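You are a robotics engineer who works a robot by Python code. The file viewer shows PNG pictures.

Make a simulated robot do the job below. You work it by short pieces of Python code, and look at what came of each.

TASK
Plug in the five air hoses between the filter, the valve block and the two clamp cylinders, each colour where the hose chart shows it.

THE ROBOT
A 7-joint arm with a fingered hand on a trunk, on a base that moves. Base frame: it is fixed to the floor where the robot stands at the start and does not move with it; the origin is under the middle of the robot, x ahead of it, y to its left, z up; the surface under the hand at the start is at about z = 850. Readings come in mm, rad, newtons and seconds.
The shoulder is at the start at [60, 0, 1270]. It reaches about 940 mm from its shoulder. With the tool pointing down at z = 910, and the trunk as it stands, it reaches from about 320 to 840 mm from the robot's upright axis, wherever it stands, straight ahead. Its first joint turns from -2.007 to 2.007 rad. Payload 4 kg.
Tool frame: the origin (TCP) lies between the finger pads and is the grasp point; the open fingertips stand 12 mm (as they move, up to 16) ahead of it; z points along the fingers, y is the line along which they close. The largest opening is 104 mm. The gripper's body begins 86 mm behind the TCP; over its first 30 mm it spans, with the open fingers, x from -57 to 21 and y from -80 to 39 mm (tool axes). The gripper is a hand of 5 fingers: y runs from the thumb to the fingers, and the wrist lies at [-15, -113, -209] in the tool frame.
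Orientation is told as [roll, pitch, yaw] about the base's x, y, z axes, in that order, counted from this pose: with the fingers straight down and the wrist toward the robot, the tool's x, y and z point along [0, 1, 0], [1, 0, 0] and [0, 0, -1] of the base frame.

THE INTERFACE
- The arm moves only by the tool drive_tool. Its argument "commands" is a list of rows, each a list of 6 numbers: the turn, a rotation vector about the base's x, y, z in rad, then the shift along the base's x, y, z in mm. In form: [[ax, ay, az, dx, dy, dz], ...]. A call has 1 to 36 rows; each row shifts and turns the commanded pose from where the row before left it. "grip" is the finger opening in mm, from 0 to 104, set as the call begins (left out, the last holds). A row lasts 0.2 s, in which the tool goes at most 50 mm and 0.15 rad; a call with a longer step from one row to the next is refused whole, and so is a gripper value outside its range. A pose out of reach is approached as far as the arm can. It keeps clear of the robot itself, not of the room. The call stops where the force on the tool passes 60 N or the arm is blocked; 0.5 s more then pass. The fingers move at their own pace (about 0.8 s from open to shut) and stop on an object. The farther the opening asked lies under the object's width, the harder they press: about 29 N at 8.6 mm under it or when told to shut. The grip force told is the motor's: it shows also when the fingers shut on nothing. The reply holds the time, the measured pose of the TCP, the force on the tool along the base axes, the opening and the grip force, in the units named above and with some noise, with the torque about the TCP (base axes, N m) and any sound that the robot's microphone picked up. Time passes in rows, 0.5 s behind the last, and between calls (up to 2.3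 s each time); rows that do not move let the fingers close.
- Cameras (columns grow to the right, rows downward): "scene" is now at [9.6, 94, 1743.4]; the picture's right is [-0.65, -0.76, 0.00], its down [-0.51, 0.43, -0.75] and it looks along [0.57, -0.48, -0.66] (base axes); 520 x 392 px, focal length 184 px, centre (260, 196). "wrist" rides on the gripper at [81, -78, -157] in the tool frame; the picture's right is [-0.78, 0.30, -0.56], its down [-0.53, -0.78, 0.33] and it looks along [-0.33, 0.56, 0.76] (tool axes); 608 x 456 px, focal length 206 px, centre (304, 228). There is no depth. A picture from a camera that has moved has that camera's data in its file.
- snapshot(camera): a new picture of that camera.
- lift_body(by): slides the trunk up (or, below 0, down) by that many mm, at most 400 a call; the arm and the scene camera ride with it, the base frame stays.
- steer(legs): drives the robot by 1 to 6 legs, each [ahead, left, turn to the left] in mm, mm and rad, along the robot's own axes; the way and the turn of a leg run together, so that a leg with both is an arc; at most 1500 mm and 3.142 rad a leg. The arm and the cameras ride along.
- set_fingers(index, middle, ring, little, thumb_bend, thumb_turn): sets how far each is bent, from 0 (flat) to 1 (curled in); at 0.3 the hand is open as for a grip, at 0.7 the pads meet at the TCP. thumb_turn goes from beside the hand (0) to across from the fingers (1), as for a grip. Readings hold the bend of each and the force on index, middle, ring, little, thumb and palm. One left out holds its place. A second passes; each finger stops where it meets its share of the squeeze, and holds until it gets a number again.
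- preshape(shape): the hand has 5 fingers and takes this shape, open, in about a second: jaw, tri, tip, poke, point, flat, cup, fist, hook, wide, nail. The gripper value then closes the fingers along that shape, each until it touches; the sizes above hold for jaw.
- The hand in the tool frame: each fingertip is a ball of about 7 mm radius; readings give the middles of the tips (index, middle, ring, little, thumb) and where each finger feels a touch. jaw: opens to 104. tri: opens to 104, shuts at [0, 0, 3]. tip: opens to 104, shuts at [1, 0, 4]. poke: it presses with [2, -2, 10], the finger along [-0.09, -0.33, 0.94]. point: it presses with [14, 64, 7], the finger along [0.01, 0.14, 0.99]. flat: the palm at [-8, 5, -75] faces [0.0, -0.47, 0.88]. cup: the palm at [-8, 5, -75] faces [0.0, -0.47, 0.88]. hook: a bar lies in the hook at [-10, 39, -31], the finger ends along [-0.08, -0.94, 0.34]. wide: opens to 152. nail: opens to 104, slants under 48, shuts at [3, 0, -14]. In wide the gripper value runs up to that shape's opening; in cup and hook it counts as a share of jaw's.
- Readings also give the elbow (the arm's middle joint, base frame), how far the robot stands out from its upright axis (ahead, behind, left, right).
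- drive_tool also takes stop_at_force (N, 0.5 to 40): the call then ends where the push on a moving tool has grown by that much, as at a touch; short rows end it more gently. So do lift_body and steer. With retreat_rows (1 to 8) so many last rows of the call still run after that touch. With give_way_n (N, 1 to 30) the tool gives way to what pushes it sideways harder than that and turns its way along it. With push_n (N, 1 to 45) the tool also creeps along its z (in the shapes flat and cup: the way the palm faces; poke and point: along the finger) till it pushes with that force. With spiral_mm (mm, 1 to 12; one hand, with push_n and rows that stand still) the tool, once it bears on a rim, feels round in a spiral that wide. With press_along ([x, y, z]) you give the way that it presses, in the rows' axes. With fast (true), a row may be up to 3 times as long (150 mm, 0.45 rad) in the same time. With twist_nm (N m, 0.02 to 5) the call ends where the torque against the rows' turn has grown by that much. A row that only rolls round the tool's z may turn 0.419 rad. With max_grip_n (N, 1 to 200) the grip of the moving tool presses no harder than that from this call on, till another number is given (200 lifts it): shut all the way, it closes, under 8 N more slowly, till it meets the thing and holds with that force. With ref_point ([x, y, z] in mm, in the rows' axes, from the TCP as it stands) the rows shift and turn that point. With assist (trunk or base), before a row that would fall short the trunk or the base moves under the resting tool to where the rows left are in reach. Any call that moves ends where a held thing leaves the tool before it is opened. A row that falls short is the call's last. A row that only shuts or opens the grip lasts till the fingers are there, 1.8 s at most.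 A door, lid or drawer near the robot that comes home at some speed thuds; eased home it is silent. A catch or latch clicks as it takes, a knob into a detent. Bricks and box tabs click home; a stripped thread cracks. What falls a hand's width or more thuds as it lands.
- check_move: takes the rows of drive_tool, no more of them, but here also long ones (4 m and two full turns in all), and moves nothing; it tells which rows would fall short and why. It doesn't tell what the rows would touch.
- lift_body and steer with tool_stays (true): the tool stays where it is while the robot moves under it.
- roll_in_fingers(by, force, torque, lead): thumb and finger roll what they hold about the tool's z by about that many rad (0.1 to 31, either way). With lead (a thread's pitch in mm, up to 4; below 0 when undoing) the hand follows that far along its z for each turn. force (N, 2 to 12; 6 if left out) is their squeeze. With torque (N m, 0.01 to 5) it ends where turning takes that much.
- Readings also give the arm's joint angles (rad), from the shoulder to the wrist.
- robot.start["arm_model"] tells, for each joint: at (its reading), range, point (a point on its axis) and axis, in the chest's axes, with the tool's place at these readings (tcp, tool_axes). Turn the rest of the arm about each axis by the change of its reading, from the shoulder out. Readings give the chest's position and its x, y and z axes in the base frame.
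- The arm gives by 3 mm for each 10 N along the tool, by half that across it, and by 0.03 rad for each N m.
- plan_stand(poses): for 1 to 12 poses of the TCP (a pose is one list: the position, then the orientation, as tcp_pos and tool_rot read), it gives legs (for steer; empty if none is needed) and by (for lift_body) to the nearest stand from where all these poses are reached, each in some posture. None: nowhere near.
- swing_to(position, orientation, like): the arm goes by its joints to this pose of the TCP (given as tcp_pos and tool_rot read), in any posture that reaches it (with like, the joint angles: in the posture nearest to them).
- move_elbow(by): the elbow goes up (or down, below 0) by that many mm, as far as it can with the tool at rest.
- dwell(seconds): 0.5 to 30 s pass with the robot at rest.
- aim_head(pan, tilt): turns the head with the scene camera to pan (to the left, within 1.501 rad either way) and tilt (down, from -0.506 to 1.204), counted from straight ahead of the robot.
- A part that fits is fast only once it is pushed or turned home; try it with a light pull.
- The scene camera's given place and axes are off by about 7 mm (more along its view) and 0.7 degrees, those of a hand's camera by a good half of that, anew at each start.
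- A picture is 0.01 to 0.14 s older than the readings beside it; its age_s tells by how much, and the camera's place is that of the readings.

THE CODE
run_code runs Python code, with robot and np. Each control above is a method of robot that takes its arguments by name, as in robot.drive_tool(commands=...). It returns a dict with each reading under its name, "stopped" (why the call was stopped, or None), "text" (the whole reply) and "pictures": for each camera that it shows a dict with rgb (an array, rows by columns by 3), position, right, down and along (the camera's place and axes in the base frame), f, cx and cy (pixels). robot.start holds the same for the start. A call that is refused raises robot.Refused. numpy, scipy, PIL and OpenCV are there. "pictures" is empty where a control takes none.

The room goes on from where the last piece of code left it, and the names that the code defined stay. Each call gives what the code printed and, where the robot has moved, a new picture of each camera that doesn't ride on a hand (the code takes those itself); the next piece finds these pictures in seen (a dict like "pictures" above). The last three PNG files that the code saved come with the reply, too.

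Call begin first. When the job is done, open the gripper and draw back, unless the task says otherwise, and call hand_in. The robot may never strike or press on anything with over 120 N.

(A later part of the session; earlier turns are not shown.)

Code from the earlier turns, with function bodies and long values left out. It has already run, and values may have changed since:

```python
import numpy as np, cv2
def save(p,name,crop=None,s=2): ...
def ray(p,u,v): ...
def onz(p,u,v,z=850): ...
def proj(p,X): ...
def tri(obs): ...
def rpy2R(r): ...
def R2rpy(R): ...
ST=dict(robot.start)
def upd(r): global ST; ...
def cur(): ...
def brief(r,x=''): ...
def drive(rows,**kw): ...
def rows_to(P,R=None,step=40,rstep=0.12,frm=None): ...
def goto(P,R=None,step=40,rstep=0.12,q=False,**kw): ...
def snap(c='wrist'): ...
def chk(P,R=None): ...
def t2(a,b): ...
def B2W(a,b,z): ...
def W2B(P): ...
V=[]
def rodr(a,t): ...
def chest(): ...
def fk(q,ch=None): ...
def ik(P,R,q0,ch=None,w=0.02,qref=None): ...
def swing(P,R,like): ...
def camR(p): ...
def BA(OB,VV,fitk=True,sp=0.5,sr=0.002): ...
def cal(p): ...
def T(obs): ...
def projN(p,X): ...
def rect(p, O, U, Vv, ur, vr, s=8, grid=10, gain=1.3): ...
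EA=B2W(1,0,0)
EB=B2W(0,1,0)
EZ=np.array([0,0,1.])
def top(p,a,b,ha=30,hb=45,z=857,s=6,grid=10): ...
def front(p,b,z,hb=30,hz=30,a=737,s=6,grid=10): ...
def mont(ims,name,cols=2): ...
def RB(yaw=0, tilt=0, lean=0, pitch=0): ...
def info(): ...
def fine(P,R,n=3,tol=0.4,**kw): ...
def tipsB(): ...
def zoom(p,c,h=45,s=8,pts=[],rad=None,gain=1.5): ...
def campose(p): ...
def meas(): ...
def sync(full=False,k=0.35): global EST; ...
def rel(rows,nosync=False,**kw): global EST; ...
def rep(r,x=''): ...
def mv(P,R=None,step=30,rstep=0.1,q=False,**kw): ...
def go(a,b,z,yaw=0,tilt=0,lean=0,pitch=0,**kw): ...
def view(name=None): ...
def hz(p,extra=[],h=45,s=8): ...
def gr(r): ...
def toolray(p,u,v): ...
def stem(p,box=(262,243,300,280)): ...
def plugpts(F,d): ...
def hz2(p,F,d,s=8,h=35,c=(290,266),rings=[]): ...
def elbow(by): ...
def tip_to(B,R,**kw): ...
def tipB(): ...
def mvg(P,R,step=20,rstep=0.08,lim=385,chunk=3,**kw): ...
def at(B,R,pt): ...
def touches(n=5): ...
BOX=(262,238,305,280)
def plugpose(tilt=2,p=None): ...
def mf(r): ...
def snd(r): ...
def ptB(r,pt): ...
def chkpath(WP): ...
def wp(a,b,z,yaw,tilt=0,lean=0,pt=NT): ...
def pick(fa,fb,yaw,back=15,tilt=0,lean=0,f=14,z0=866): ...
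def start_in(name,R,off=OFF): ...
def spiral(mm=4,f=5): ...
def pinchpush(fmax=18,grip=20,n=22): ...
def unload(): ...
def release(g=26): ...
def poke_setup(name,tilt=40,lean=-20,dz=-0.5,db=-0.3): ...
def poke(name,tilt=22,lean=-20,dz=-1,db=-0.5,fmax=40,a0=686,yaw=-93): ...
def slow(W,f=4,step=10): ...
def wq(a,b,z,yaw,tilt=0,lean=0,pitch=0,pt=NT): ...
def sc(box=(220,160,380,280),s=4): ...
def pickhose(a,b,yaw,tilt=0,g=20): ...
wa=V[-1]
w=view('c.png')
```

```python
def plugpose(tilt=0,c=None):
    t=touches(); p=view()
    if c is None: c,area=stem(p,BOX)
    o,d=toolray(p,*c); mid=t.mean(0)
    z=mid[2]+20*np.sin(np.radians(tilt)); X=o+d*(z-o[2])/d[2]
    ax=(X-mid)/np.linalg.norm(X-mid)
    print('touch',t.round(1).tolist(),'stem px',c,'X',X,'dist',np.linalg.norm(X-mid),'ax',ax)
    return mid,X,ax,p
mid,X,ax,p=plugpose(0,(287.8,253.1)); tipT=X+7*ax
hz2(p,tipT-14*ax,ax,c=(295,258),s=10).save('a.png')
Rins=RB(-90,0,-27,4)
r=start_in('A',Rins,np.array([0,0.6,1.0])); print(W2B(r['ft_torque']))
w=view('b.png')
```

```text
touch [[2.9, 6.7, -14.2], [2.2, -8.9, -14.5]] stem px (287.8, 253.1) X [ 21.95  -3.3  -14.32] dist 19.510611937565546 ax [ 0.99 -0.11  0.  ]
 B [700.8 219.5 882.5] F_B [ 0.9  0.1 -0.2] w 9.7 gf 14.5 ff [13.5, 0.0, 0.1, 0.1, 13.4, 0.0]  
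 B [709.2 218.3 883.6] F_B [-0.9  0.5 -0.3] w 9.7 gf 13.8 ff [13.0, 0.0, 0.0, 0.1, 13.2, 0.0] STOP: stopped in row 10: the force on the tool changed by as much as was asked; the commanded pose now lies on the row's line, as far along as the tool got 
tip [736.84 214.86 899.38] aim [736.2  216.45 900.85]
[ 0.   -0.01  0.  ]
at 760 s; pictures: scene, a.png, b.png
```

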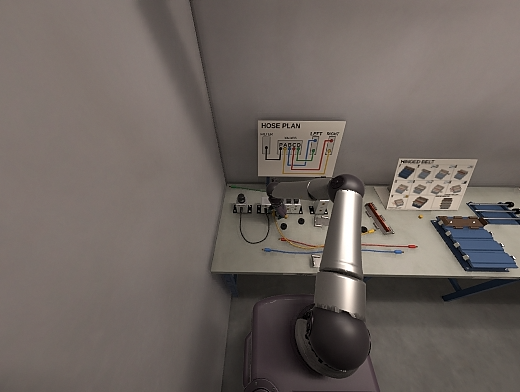

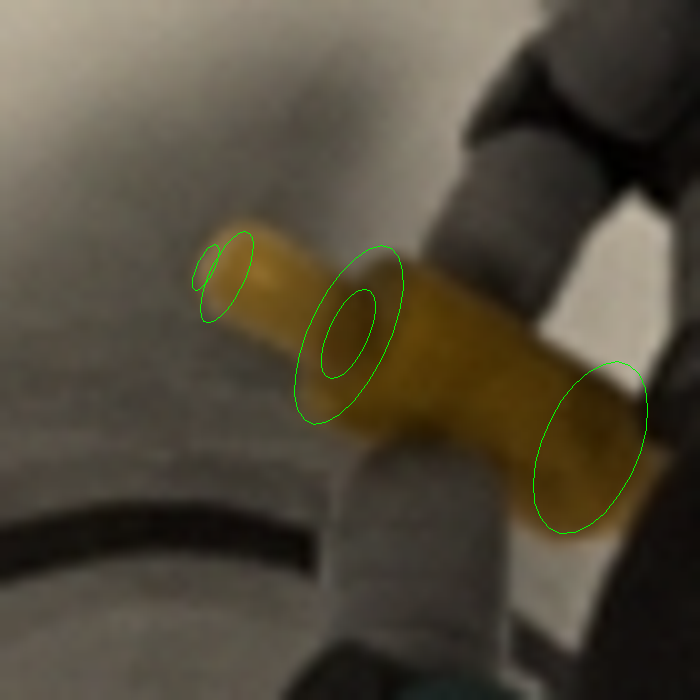

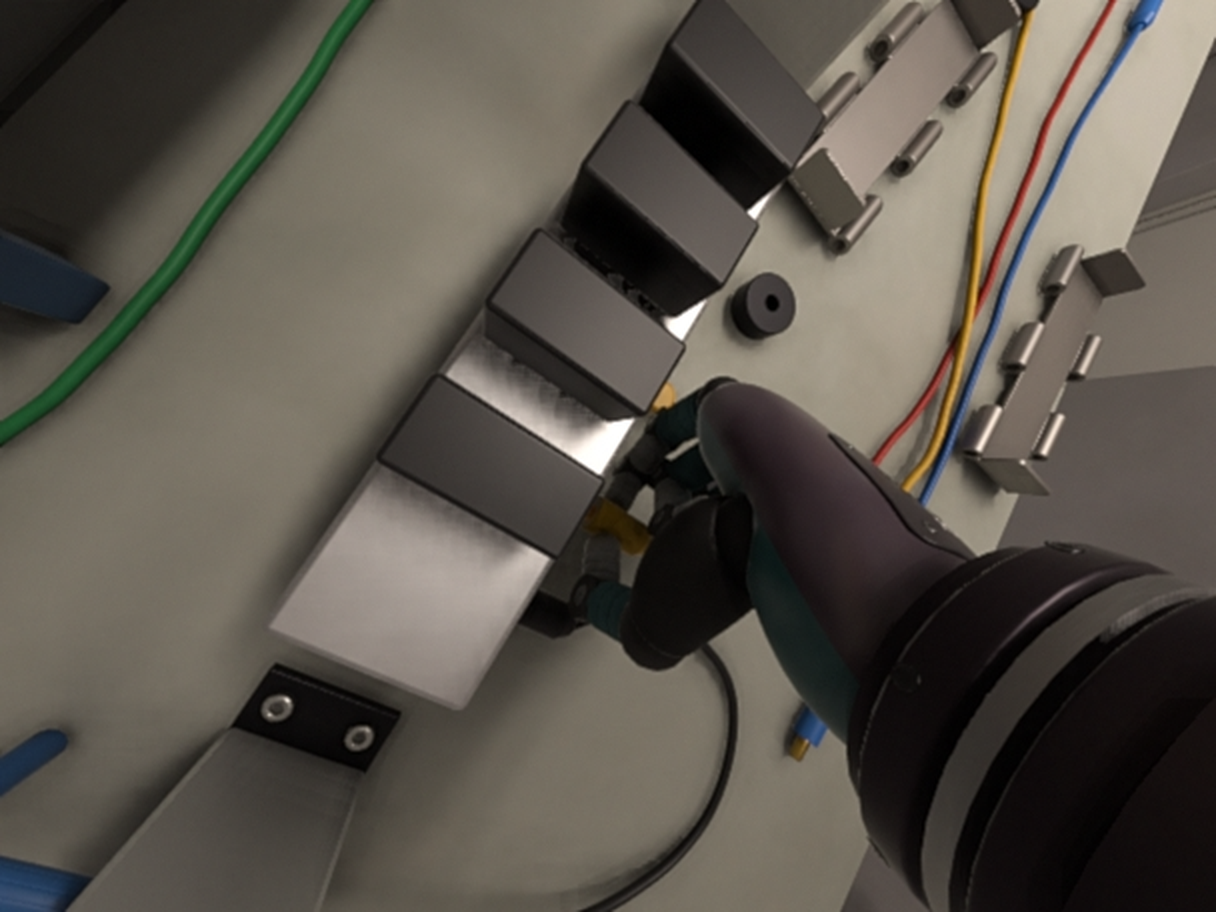

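```python
r=spiral(5,5); print(W2B(r['ft_torque']),mf(r))
w=view(); zoom(w,(295,258),35,10).save('a.png')
```

```text
B [712.1 222.7 887. ] F_B [-1.6 -0.6 -2. ] w 8.8 gf 14.3 ff [13.0, 0.0, 0.0, 0.1, 12.2, 0.0]  
['the tool went since the first touch: [4.2, 3.8, 3.2]'] tip [739.7  219.21 903.7 ]
776.7 w 8.8 gf 14.3 ff [13.0, 0.0, 12.2] tips [[3.0, 10.8, -13.2], [-9.6, -1.5, -59.5], [3.8, -14.2, -15.0]] touch [[3.0, 6.6, -13.8], None, None, None, [2.9, -9.7, -14.2]]
[ 0.02 -0.01 -0.05] [-2.49 -0.07 -0.12]
at 777 s; pictures: scene, a.png
```

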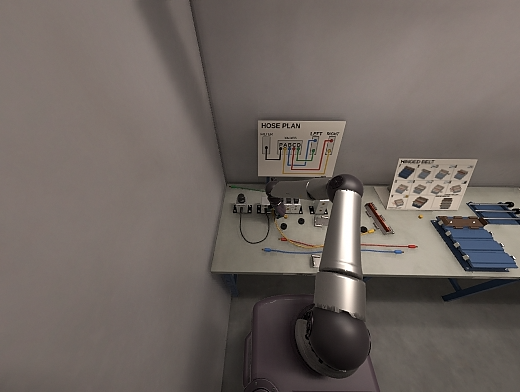

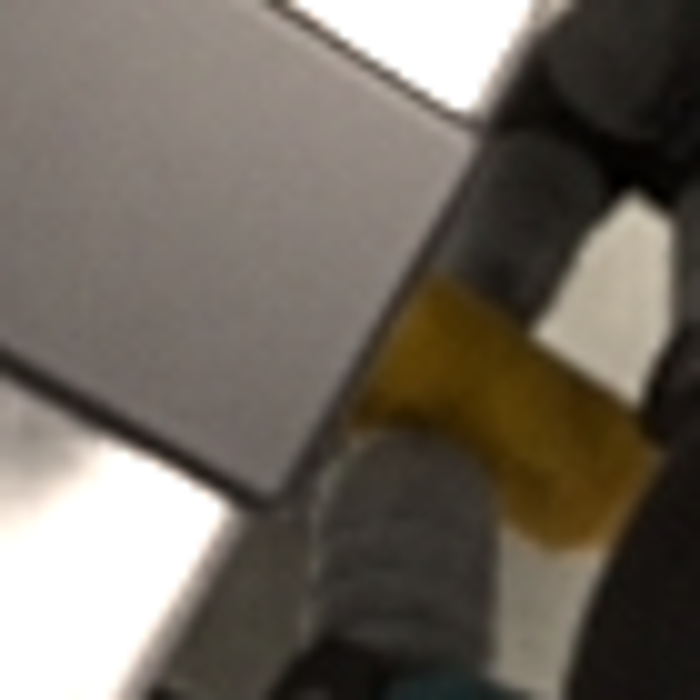

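```python
for i in range(6):
    r=rel([[0,0,0,*(EA*1.0)]]+[[0]*6]*3,nosync=True); F=mf(r); t=r.get('touch')
    print(i,'tip',ptB(r,tipT).round(1),'F',F.round(1),'T',W2B(r['ft_torque']),'w',r['width'],r['finger forces'],[t[0],t[4]] if t else None,snd(r),r['stopped'] or '')
    if F[0]<-8.5: break
zoom(snap(),(295,258),35,10).save('a.png')
```

```text
0 tip [740.6 219.9 903.2] F [-4.1 -0.7 -1.5] T [-0.01 -0.03 -0.05] w 8.7 [13.2, 0.1, 0.0, 0.0, 11.4, 0.0] [[4.6, 7.3, -13.6], [2.9, -9.3, -15.2]] [] 
1 tip [741.1 219.7 903.5] F [-4.7 -0.5 -2.2] T [ 0.04  0.04 -0.04] w 8.7 [13.5, 0.0, 0.0, 0.0, 11.3, 0.0] [[3.6, 7.4, -14.5], [3.0, -8.5, -14.4]] [] 
2 tip [743.5 219.  902.8] F [-4.4 -1.5 -2.1] T [ 0.01 -0.03 -0.03] w 8.7 [13.3, 0.1, 0.1, 0.0, 11.5, 0.1] [[4.8, 6.6, -14.1], [3.2, -9.7, -14.3]] [] 
3 tip [744.  219.6 903.3] F [-3.5 -0.7 -1.9] T [ 0.01 -0.05  0.  ] w 8.7 [13.1, 0.0, 0.0, 0.0, 11.6, 0.0] [[2.9, 7.1, -13.9], [3.8, -8.8, -14.8]] [] 
4 tip [744.2 219.9 903. ] F [-5.  -0.6 -1.8] T [ 0.06 -0.05 -0.08] w 8.7 [13.4, 0.1, 0.0, 0.0, 11.4, 0.1] [[3.4, 7.2, -14.5], [3.1, -9.5, -14.5]] [] 
5 tip [744.9 218.4 903.8] F [-6.2 -0.7 -1.7] T [ 0.04 -0.04 -0.03] w 8.7 [13.2, 0.0, 0.0, 0.0, 11.6, 0.1] [[3.0, 7.1, -14.0], [2.7, -8.5, -15.1]] []
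at 783 s; pictures: scene, a.png
```

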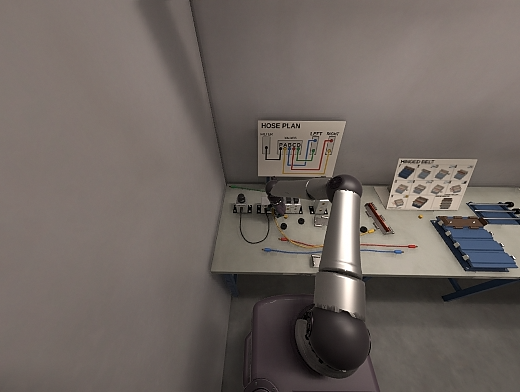

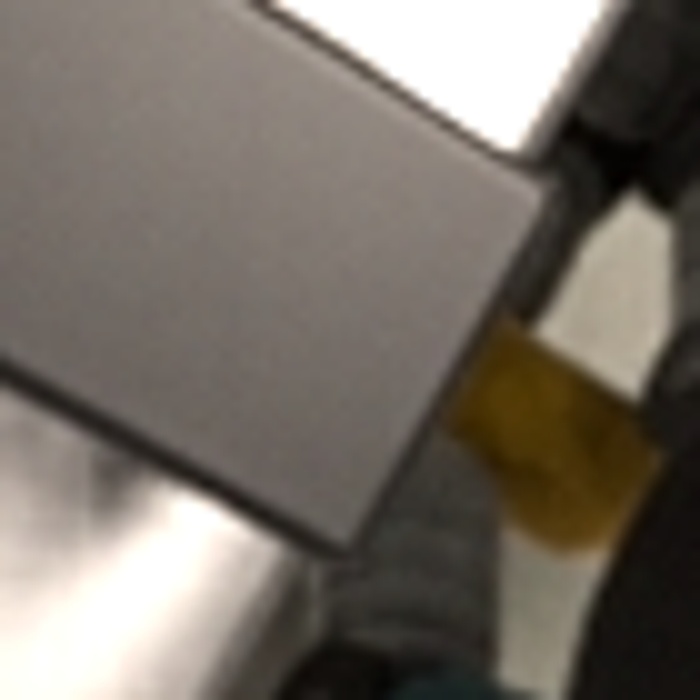

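```python
def pinchpush(fmax=18,grip=20,n=24):
    r=rel([[0]*6]*3,grip=0,max_grip_n=grip,nosync=True); F=mf(r)
    for i in range(n):
        lat=np.clip(F[1:]*0.25,-0.6,0.6)
        r=rel([[0,0,0,*(EA*1.2+EB*lat[0]+EZ*lat[1])]]+[[0]*6]*3,nosync=True); F=mf(r); t=r.get('touch'); Tq=W2B(r['ft_torque'])
        print(i,'tip',ptB(r,tipT).round(1),'F',F.round(1),'T',Tq,'w',r['width'],r['finger forces'],[t[0],t[4]] if t else None,snd(r),r['stopped'] or '')
        if F[0]<-fmax or r['stopped'] or snd(r) or np.linalg.norm(Tq)>0.15+0.02*abs(F[0]): break
    return r
r=pinchpush(); unload()
```

```text
0 tip [746.2 218.6 902.4] F [-7.  -1.4 -1.8] T [ 0.05 -0.06 -0.11] w 8.7 [18.7, 0.1, 0.0, 0.1, 17.0, 0.0] [[3.7, 7.3, -13.3], [2.0, -8.4, -14.9]] [] 
1 tip [745.5 219.1 902.1] F [-10.1  -1.2  -0.5] T [ 0.06 -0.09 -0.08] w 8.6 [18.4, 0.0, 0.0, 0.0, 17.9, 0.1] [[4.0, 6.6, -13.5], [2.8, -8.1, -14.5]] [] 
2 tip [746.  218.9 902.1] F [-12.6  -0.   -0.6] T [-0.02 -0.14 -0.11] w 8.6 [18.1, 0.0, 0.0, 0.0, 18.5, 0.0] [[4.9, 7.7, -13.4], [2.1, -8.9, -14.7]] [] 
3 tip [745.5 217.9 900.8] F [-15.    0.1   1.2] T [ 0.02 -0.2  -0.06] w 8.2 [17.5, 0.0, 0.0, 0.0, 19.0, 0.0] [[4.1, 6.7, -13.5], [2.9, -9.3, -15.2]] [] 
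4 tip [745.6 217.8 900.9] F [-15.5  -0.1   0.4] T [-0.01 -0.19 -0.13] w 8.1 [17.5, 0.0, 0.1, 0.1, 18.3, 0.0] [[4.7, 7.1, -13.7], [3.4, -9.4, -15.6]] [] 
5 tip [747.  218.8 901.6] F [-18.   -0.3   0.8] T [-0.01 -0.23 -0.17] w 8.2 [17.5, 0.1, 0.1, 0.0, 18.5, 0.0] [[3.9, 7.9, -13.4], [1.9, -8.7, -14.8]] [] 
6 tip [749.2 218.9 901.7] F [-17.4   0.3   1.4] T [-0.05 -0.2  -0.19] w 9.0 [18.9, 0.1, 0.0, 0.1, 21.4, 0.0] [[4.6, 7.8, -13.5], [1.3, -8.9, -15.4]] [] 
7 tip [750.3 218.2 902.2] F [-17.8  -0.2  -0.1] T [ 0.02 -0.19 -0.2 ] w 8.7 [19.5, 0.0, 0.0, 0.1, 20.1, 0.0] [[4.5, 6.5, -13.2], [-0.7, -8.8, -15.0]] [] 
8 tip [750.2 217.7 902.2] F [-19.9  -0.3  -0.4] T [ 0.01 -0.24 -0.23] w 8.7 [20.2, 0.0, 0.0, 0.1, 20.2, 0.1] [[4.5, 6.4, -12.7], [0.1, -8.3, -15.1]] [] 
unloaded [ 0.1  -0.2  -2.97] tip [747.23 217.34 904.28]
at 794 s; pictures: scene
```

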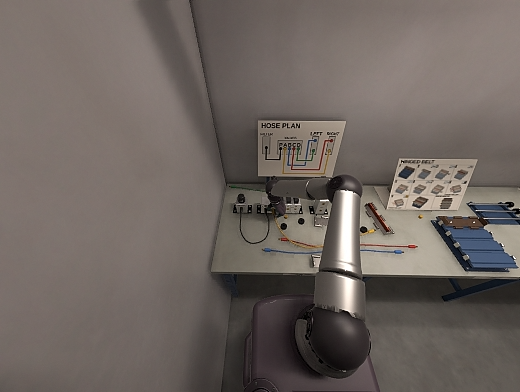

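```python
release(24); w=poke_setup('A',tilt=22); print(poke('A'))
```

```text
B [720.1 221.6 886.7] F_B [ 0.8 -0.2 -0.6] w 24.4 gf 0.2 ff [0.0, 0.0, 0.1, 0.0, 0.0, 0.0]  
 B [712.9 206.7 920.3] F_B [-0.2  0.1  0.1] w 24.3 gf 0.1 ff [0.1, 0.1, 0.0, 0.1, 0.0, 0.0]  
 B [675.1 215.7 945.6] F_B [ 0.5 -0.1 -0.6] w 24.3 gf 0.0 ff [0.1, 0.0, 0.0, 0.0, 0.0, 0.1]  
  B [675.12 215.66 945.6 ] q [ 0.21  1.12  0.67  1.67  1.58 -0.92 -0.01] elbow [ 452.   63. 1426.] wrist [ 582.  258. 1164.]
 B [672.3 215.3 916.9] F_B [-0.9 -0.3 -0.8] w 0.0 gf 0.1 ff [0.0, 0.0, 0.0, 0.1, 0.0, 0.0]  
 B [681.2 214.3 899.3] F_B [-1.4 -0.2  0.2] w 0.0 gf 0.1 ff [0.0, 0.1, 0.0, 0.0, 0.0, 0.1]  
0 ball [686.6 215.1 897.1] F [-0.5 -0.1  1.1] 0.0 [1.7, 0.4, 2.9] None [] 
1 ball [687.4 213.3 896.6] F [-1.4 -0.1  0. ] 0.0 [1.7, 0.4, 2.9] None [] 
2 ball [688.2 213.9 897.1] F [-2.3 -0.3 -0.3] 0.0 [1.7, 0.4, 2.9] None [] 
3 ball [689.5 213.9 898.2] F [-3.3  0.  -0.2] 0.0 [1.7, 0.4, 2.9] None [] 
4 ball [691.8 213.9 898.1] F [-3.5 -0.2  0.1] 0.0 [1.7, 0.4, 2.9] None [] 
5 ball [693.2 213.4 896.8] F [-5.2 -0.1 -0.2] 0.2 [1.7, 0.4, 2.9] None [] 
6 ball [691.7 213.6 896.7] F [-6.2  0.5  0.3] 0.9 [1.7, 0.4, 2.9] [7.8, 1.1, 4.8] [] 
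7 ball [695.8 215.1 899.1] F [-8.2 -0.2  0.4] 2.5 [3.2, -2.2, 2.2] [7.8, -1.9, 4.4] [] 
8 ball [694.5 215.5 898.1] F [-10.2  -0.2   0.2] 4.4 [3.2, -0.2, 2.3] [7.4, -1.7, 3.5] [] 
9 ball [696.4 213.3 896.5] F [-12.3   0.   -0. ] 5.6 [2.6, 1.3, 2.8] [6.8, 0.0, 4.6] [] 
10 ball [695.3 214.1 898.2] F [-13.    0.6   0.3] 6.7 [2.6, 1.3, 2.8] [5.4, 1.2, 4.7] [] 
11 ball [698.5 213.3 896.2] F [-12.    0.2  -0. ] 5.5 [2.6, 1.3, 2.8] [6.5, -0.1, 5.1] [] 
12 ball [699.2 214.5 897.6] F [-12.6  -0.1  -0.3] 6.5 [2.9, -0.9, 1.6] [6.8, -2.3, 3.4] ['heard: snap'] 
 B [651.4 213.3 916.2] F_B [ 0.2 -0.2 -0.4] w 0.0 gf 0.0 ff [0.1, 0.0, 0.1, 0.1, 0.0, 0.0]  
True
at 821 s; pictures: scene, b.png, a.png
```

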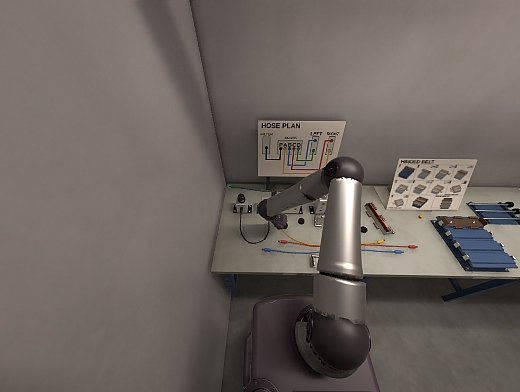

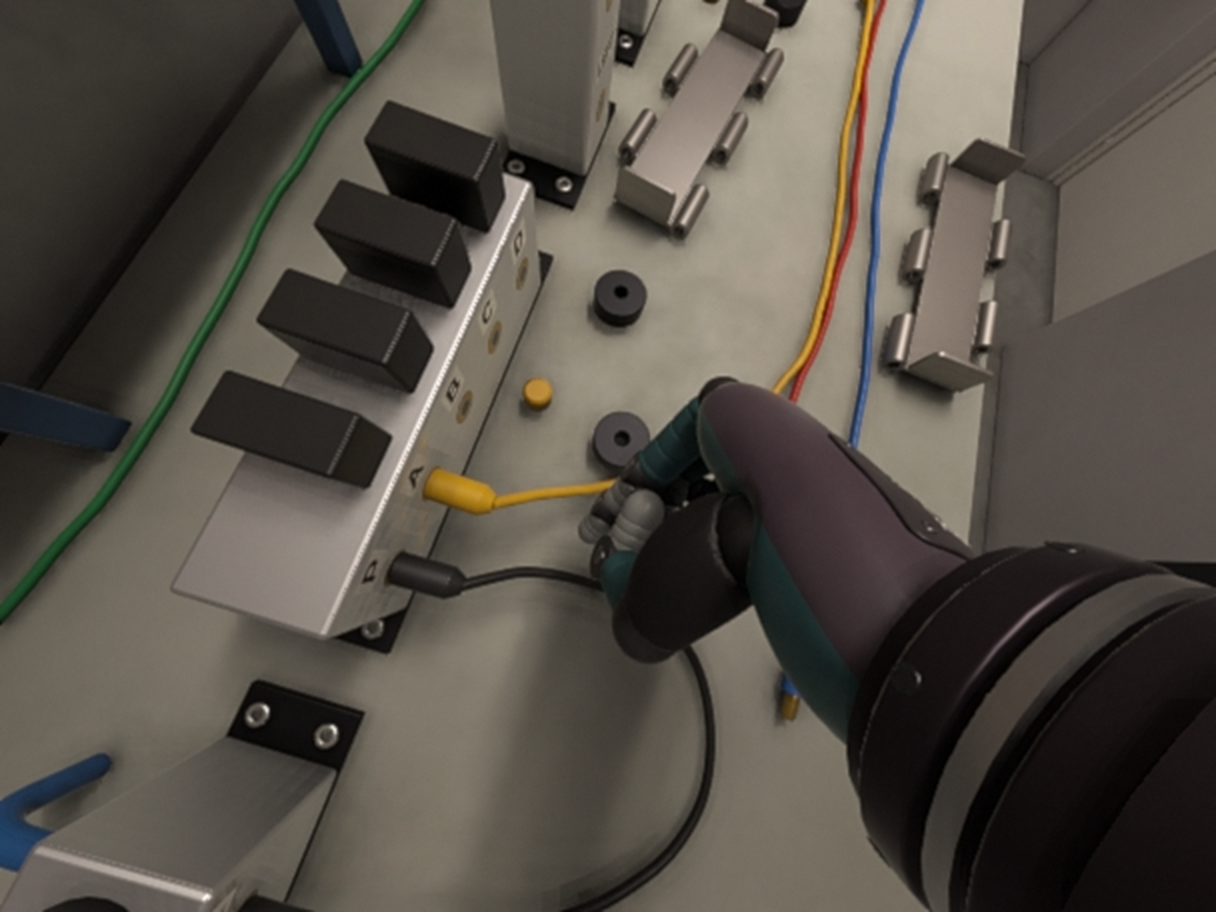

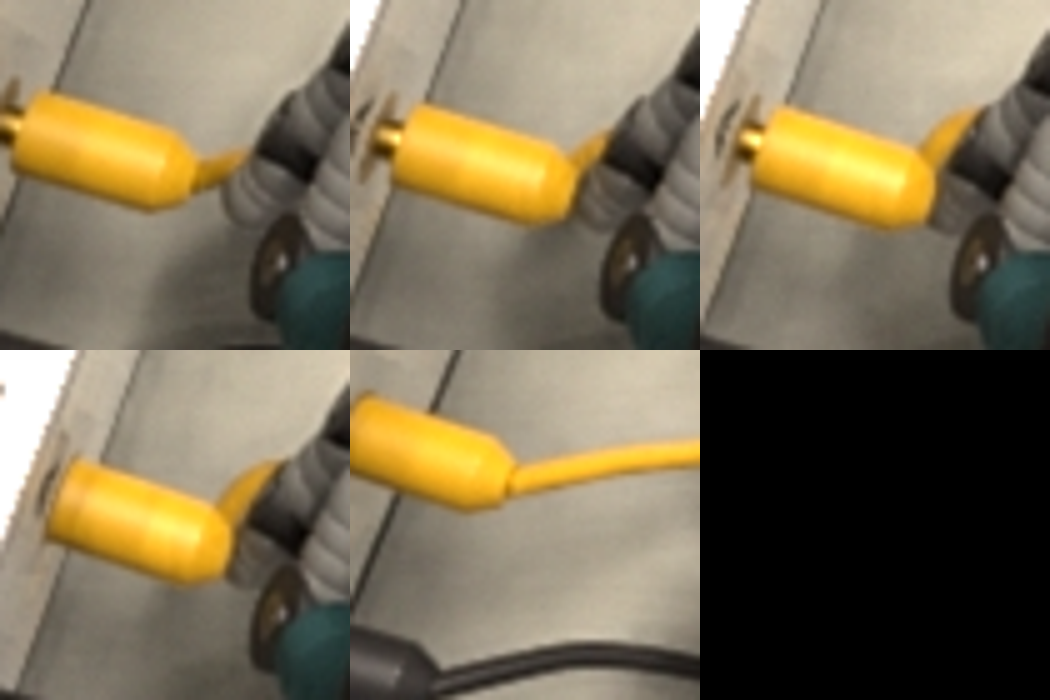

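```python
mvg(B2W(620,150,1020),RB(-80,15,-20),chunk=8); w1=view(); top(w1,600,100,140,190,z=856,s=3.2,grid=20).save('a.png')
r=upd(robot.preshape(shape='nail')); rel([[0]*6]*2,grip=28)
mvg(B2W(540,-220,1080),RB(-110,0,-20),chunk=8,step=30); w=view('b.png'); top(w,580,-300,140,190,z=857,s=3.2,grid=20).save('c.png')
```

```text
B [ 619.8  149.1 1019.2] F_B [ 0.4 -0.3  0. ] w 0.0 gf 0.1 ff [0.0, 0.0, 0.0, 0.0, 0.0, 0.0]  
  B [ 619.77  149.1  1019.2 ] q [ 0.48  0.86  0.77  1.91  1.75 -0.84 -0.43] elbow [ 380.    3. 1503.] wrist [ 546.  177. 1244.]
 B [ 540.3 -220.  1082.1] F_B [ 0.8 -0.3 -0.4] w 28.2 gf 0.0 ff [0.0, 0.1, 0.0, 0.0, 0.1, 0.0]  
  B [ 540.27 -219.97 1082.1 ] q [ 1.17  0.85  0.75  1.55  2.16 -1.07 -1.28] elbow [ 246. -116. 1504.] wrist [ 538. -182. 1319.]
at 832 s; pictures: scene, a.png, b.png, c.png
```

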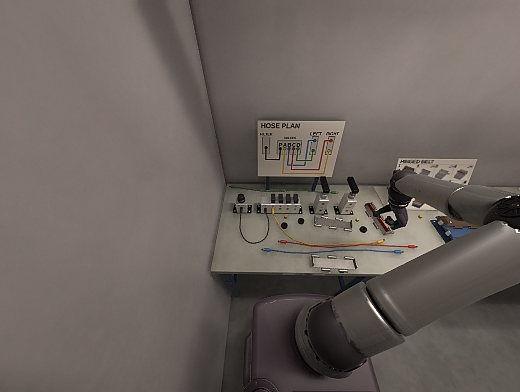

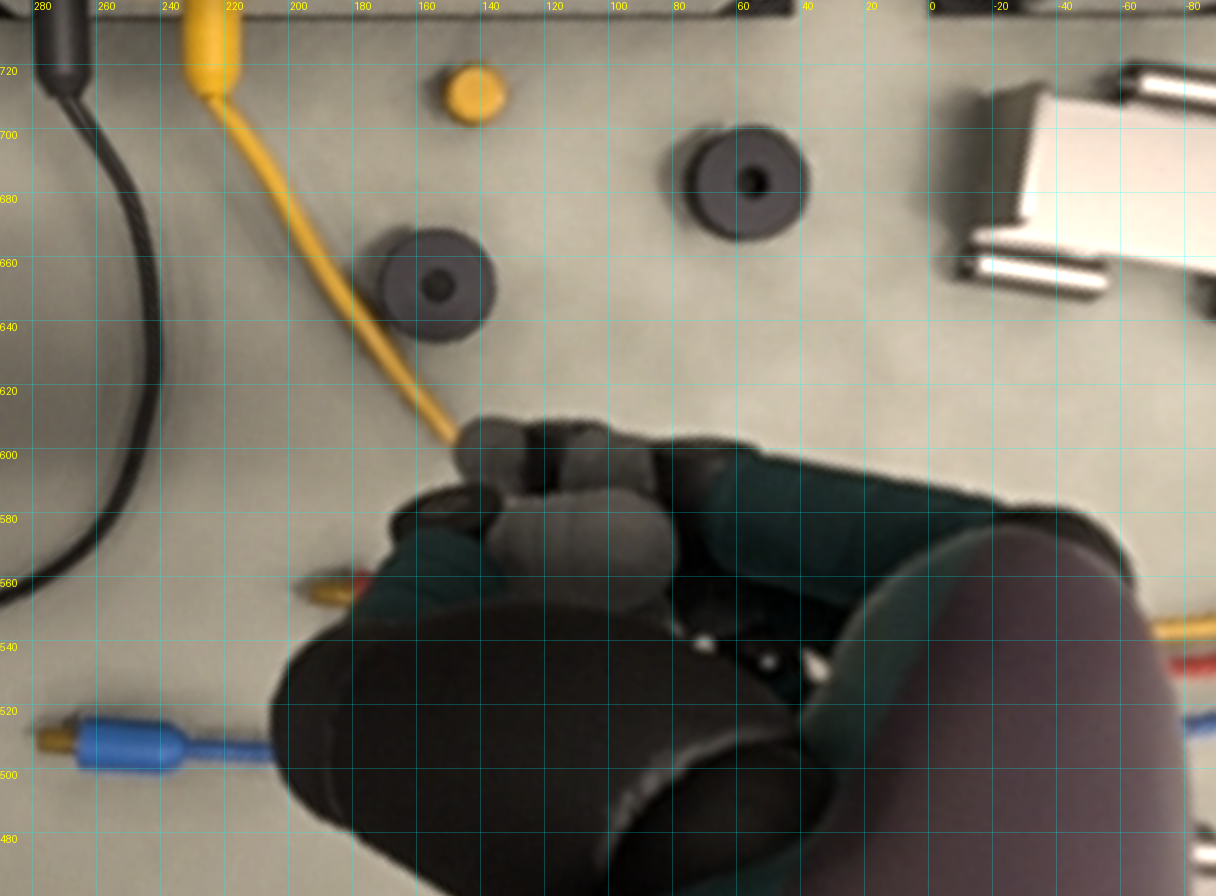

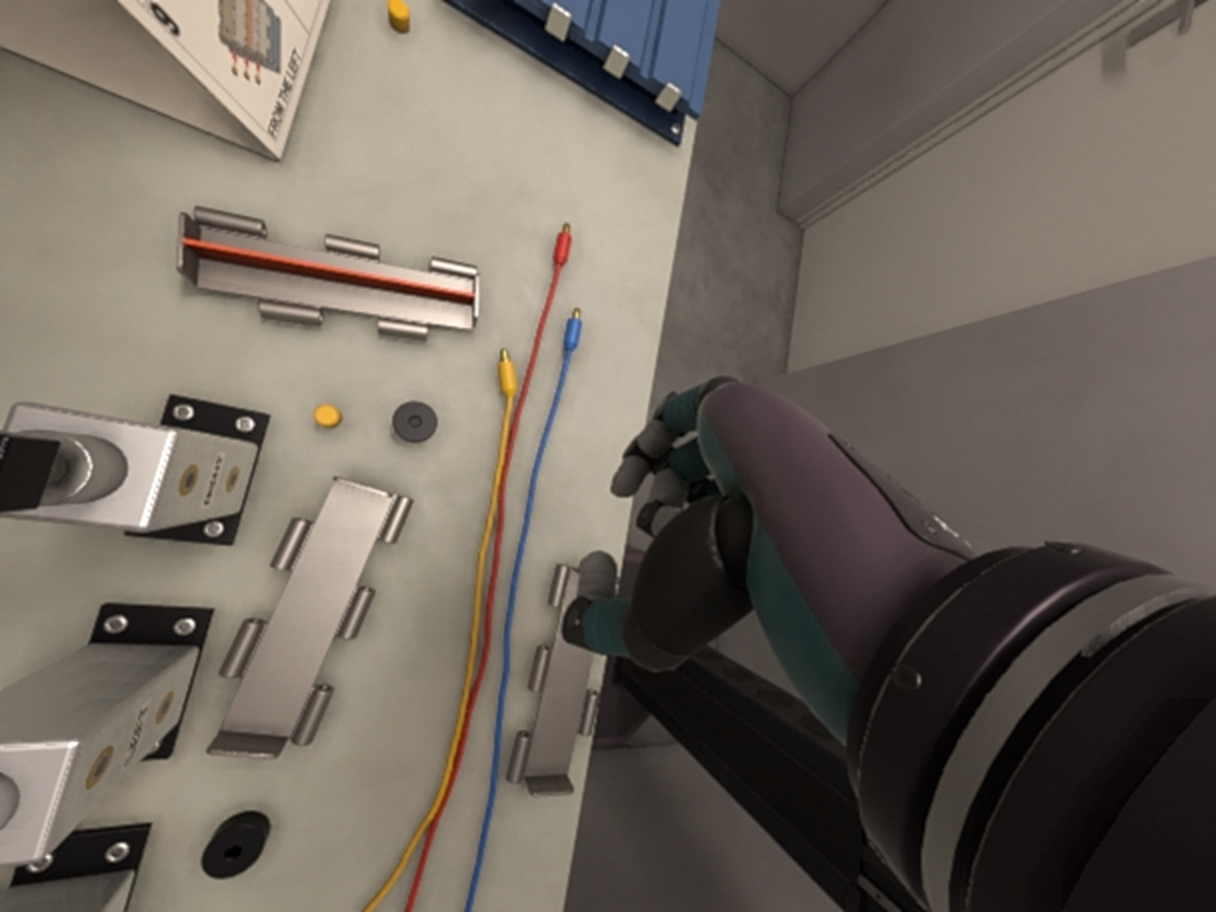

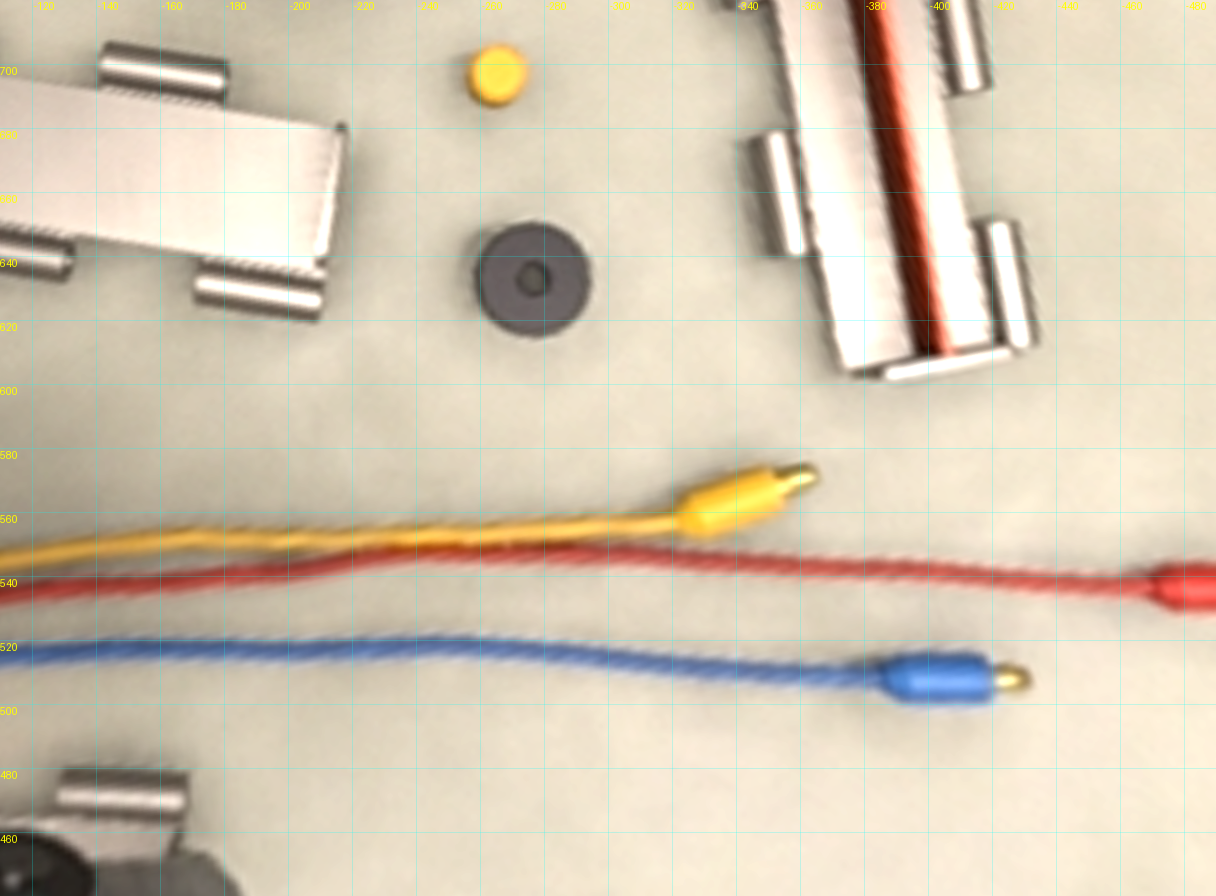

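```python
r=upd(robot.steer(legs=[[0,-160,0]],tool_stays=True)); sync(True); print(W2B(r['robot x, y, heading'])); info()
chkpath([wp(560,-330,960,-162),wp(570,-337,858,-162),wp(590,-300,960,-140),wp(620,-220,950,-100),wp(720,-206,889,-90)])
mvg(*wp(558,-330,960,-162),chunk=8); mvg(*wp(563,-337,895,-162),chunk=8)
w=view('b.png'); top(w,565,-338,35,45,z=858.7,s=10,grid=5).save('a.png')
```

```text
[ 85.78 -35.96  -0.2 ]
  B [ 541.76 -217.82 1082.9 ] q [ 0.99  0.7   0.82  1.85  2.19 -1.04 -0.9 ] elbow [ 268. -218. 1541.] wrist [ 539. -179. 1318.]
7 every row is in reach
 B [ 555.  -328.8  944.4] F_B [-0.   0.6  0.1] w 28.2 gf 0.1 ff [0.0, 0.1, 0.1, 0.0, 0.1, 0.0]  
  B [ 554.96 -328.79  944.4 ] q [ 0.71  1.24  0.46  1.19  2.29 -1.45 -0.32] elbow [ 397. -251. 1388.] wrist [ 659. -277. 1152.]
 B [ 560.6 -333.3  880.2] F_B [ 0.1  0.2 -1.6] w 28.2 gf 0.1 ff [0.0, 0.0, 0.1, 0.0, 0.0, 0.0]  
  B [ 560.61 -333.32  880.2 ] q [ 0.69  1.4   0.44  1.06  2.25 -1.41 -0.32] elbow [ 414. -254. 1336.] wrist [ 664. -284. 1088.]
at 842 s; pictures: scene, b.png, a.png
```

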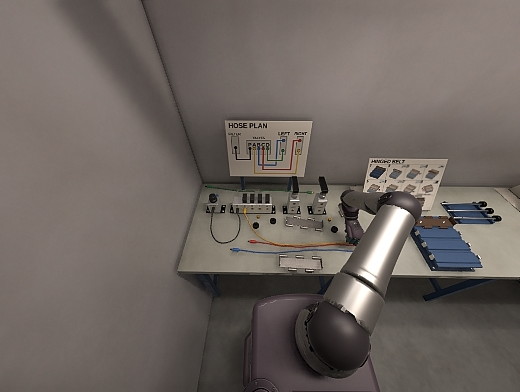

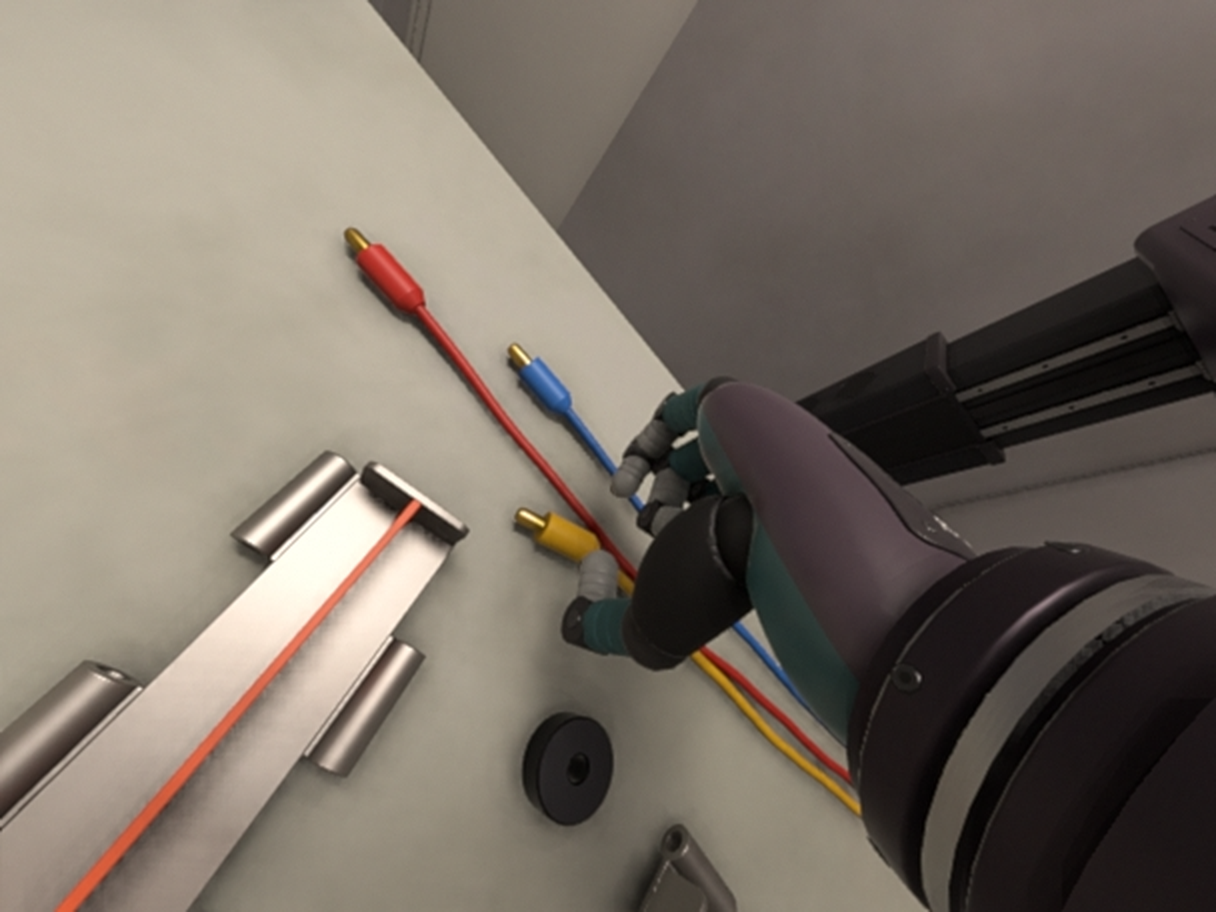

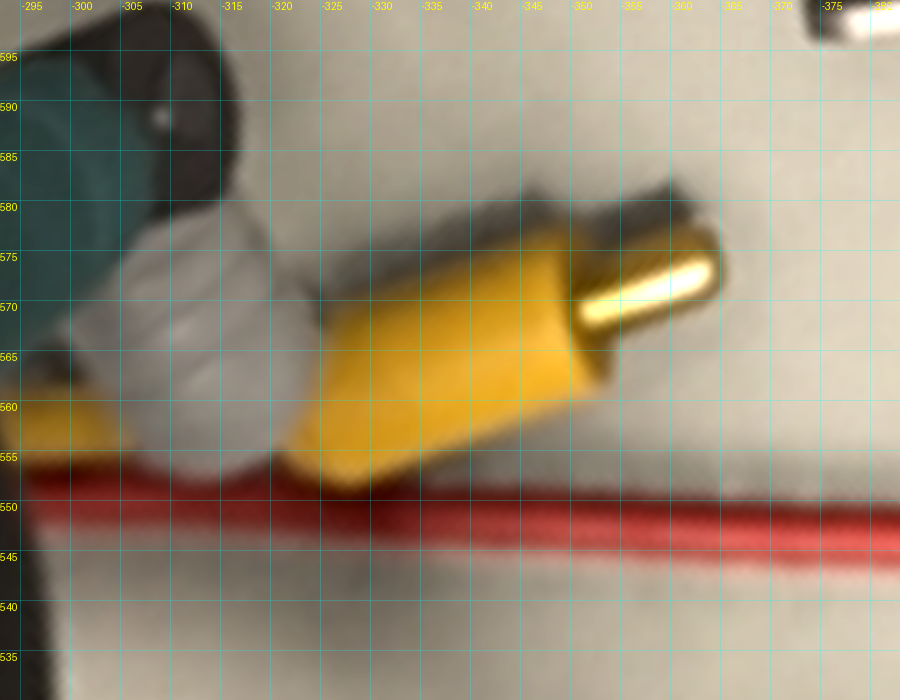

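```python
mv(*wp(564,-336,868,-159),step=5,stop_at_force=2)
mv(*wp(564+25*.96,-336+25*.25,867,-159),step=3,stop_at_force=2)
mv(*wp(584,-331,895,-159),step=6)
w=view('b.png'); top(w,580,-335,35,45,z=858.7,s=10,grid=5).save('a.png')
```

```text
B [ 564.1 -333.2  853.2] F_B [ 0.  -1.  -0.8] w 28.2 gf 0.1 ff [0.0, 0.0, 0.0, 0.1, 0.0, 0.0]  
 B [ 585.7 -326.3  852.1] F_B [ 0.  -0.1  0.9] w 28.4 gf 0.0 ff [0.5, 0.1, 0.0, 0.0, 0.0, 0.0]  
 B [ 584.9 -327.   879.1] F_B [-0.7 -0.8 -0.2] w 28.4 gf 0.1 ff [0.0, 0.0, 0.1, 0.1, 0.1, 0.0]
at 848 s; pictures: scene, b.png, a.png
```

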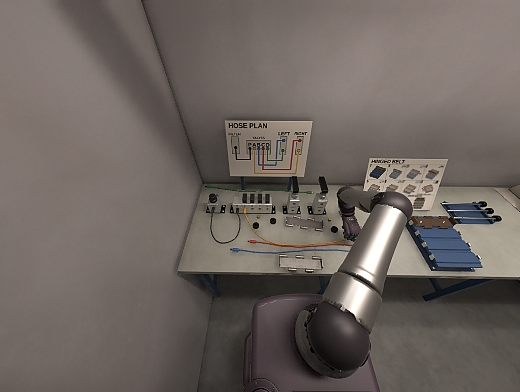

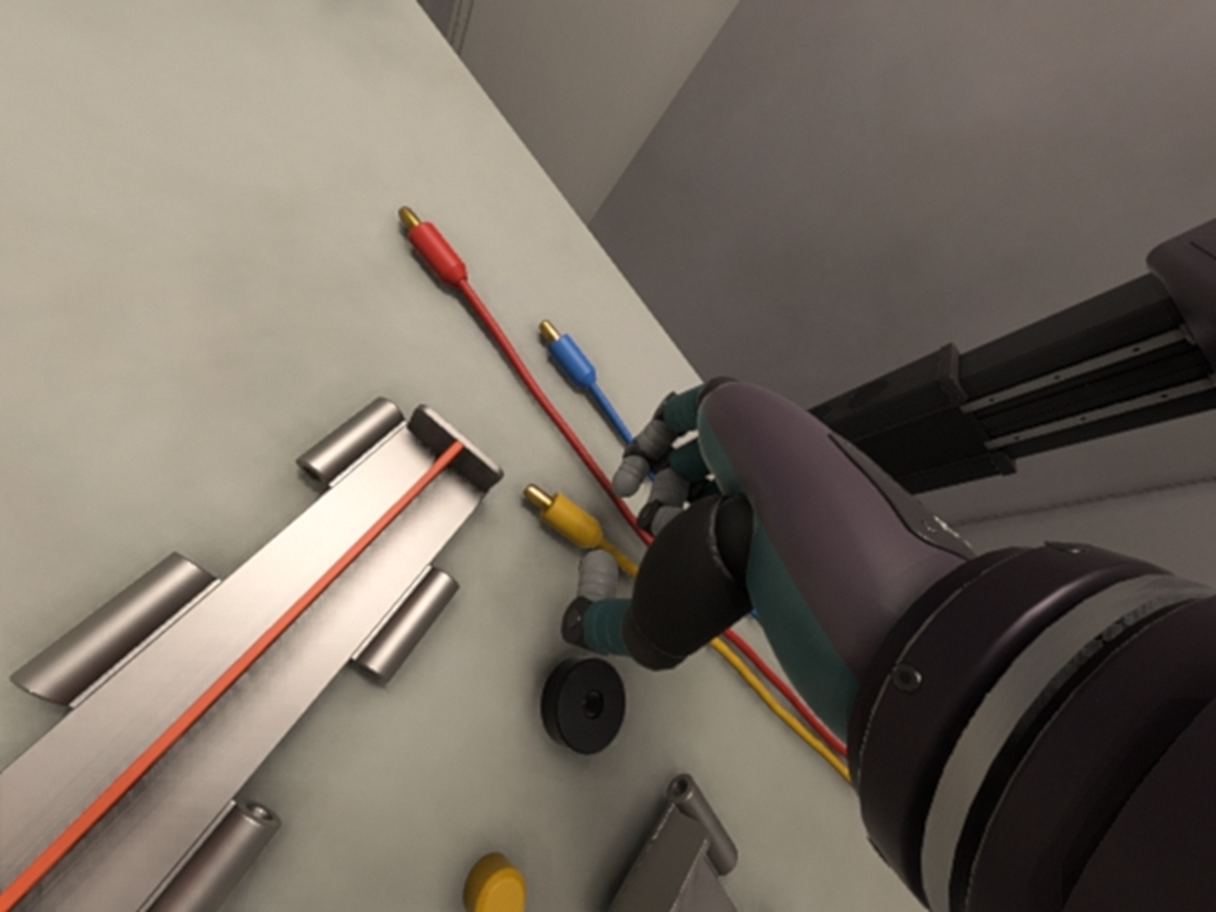

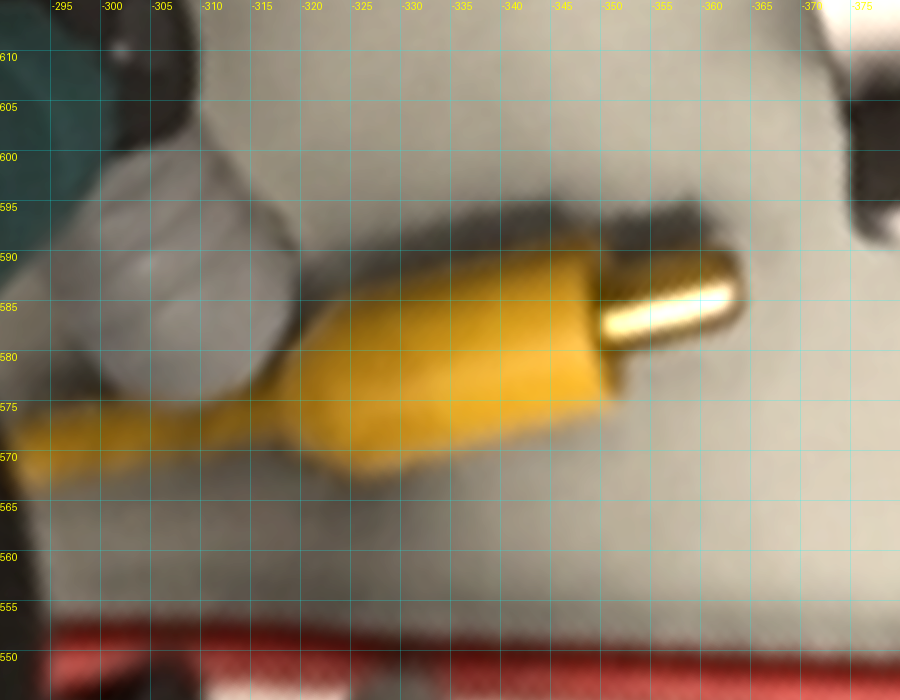

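```python
pick(584.8,-350,-166,back=17.5); wa=V[-1]; info()
```

```text
B [ 579.  -331.1  851.6] F_B [-0.   0.2  0.2] w 28.4 gf 0.1 ff [0.0, 0.0, 0.0, 0.0, 0.0, 0.1]  
 B [ 577.  -329.6  845.3] F_B [-0.4 -1.5  1.7] w 28.4 gf 0.0 ff [0.0, 0.1, 0.0, 0.0, 0.0, 0.0] STOP: stopped in row 10: the force on the tool changed by as much as was asked; the commanded pose now lies on the row's line, as far along as the tool got 
[[ 557.68 -336.87  858.84]
 [ 598.69 -326.02  860.34]]
855.2 w 7.8 gf 4.8 ff [8.6, 0.1, 9.3] tips [[2.5, 9.4, -13.1], [-8.5, -2.9, -57.5], [3.0, -16.6, -14.3]] touch [[3.2, 5.4, -13.3], None, None, None, [2.8, -11.0, -13.1]]
856.4 w 6.1 gf 4.7 ff [9.8, 0.0, 9.4] tips [[2.9, 10.3, -12.0], [-8.5, -2.9, -57.5], [3.4, -14.7, -13.5]] touch [[3.7, 4.8, -12.0], None, None, None, [2.8, -9.9, -13.0]]
857.1 w 5.6 gf 14.2 ff [16.0, 0.0, 15.5] tips [[3.3, 9.4, -12.6], [-9.2, -2.0, -58.5], [4.1, -15.7, -14.3]] touch [[2.5, 5.3, -12.2], None, None, None, [3.0, -10.4, -13.4]]
stem (array([290.69, 256.88]), np.float64(505.0625))
  B [ 578.18 -330.32  856.4 ] q [ 0.66  1.5   0.46  0.9   2.27 -1.46 -0.3 ] elbow [ 426. -246. 1301.] wrist [ 685. -287. 1065.]
at 857 s; pictures: scene, a.png
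```

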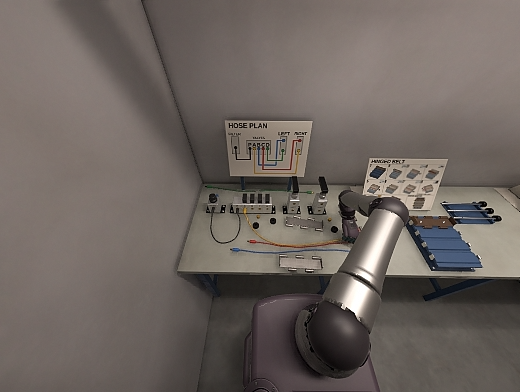

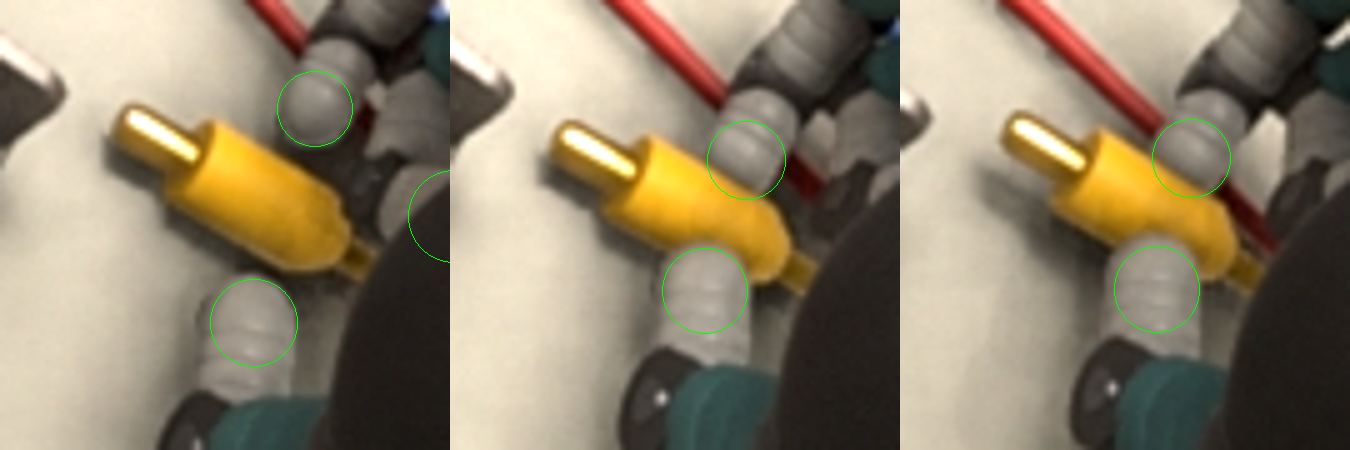

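```python
mv(*wp(580,-328,900,-166),step=8); gr(ST); w1=view('b.png')
for i in range(2): gr(upd(robot.dwell(seconds=2)))
w=view(); mont([zoom(p,(297,260),28,9,gain=1.3) for p in (wa,w1,w)],'a.png',3)
```

```text
B [ 579.  -327.3  885.1] F_B [ 0.8 -0.9 -0.3] w 5.7 gf 13.9 ff [16.4, 0.0, 0.0, 0.1, 15.9, 0.2]  
858.7 w 5.7 gf 13.9 ff [16.4, 0.0, 15.9] tips [[3.3, 9.4, -12.6], [-9.2, -2.0, -58.5], [2.7, -16.2, -14.4]] touch [[2.7, 5.0, -11.5], None, None, None, [3.1, -10.1, -12.9]]
860.9 w 5.4 gf 14.2 ff [16.9, 0.0, 16.3] tips [[3.7, 9.0, -11.9], [-9.1, -1.7, -59.3], [2.7, -16.2, -14.4]] touch [[2.9, 4.9, -11.1], None, None, None, [2.8, -10.8, -13.2]]
863.0 w 5.4 gf 14.0 ff [16.8, 0.1, 16.1] tips [[3.7, 9.0, -11.9], [-9.1, -1.7, -59.3], [2.7, -16.2, -14.4]] touch [[3.2, 4.5, -10.2], None, None, None, [2.5, -9.5, -13.4]]
at 863 s; pictures: scene, b.png, a.png
```

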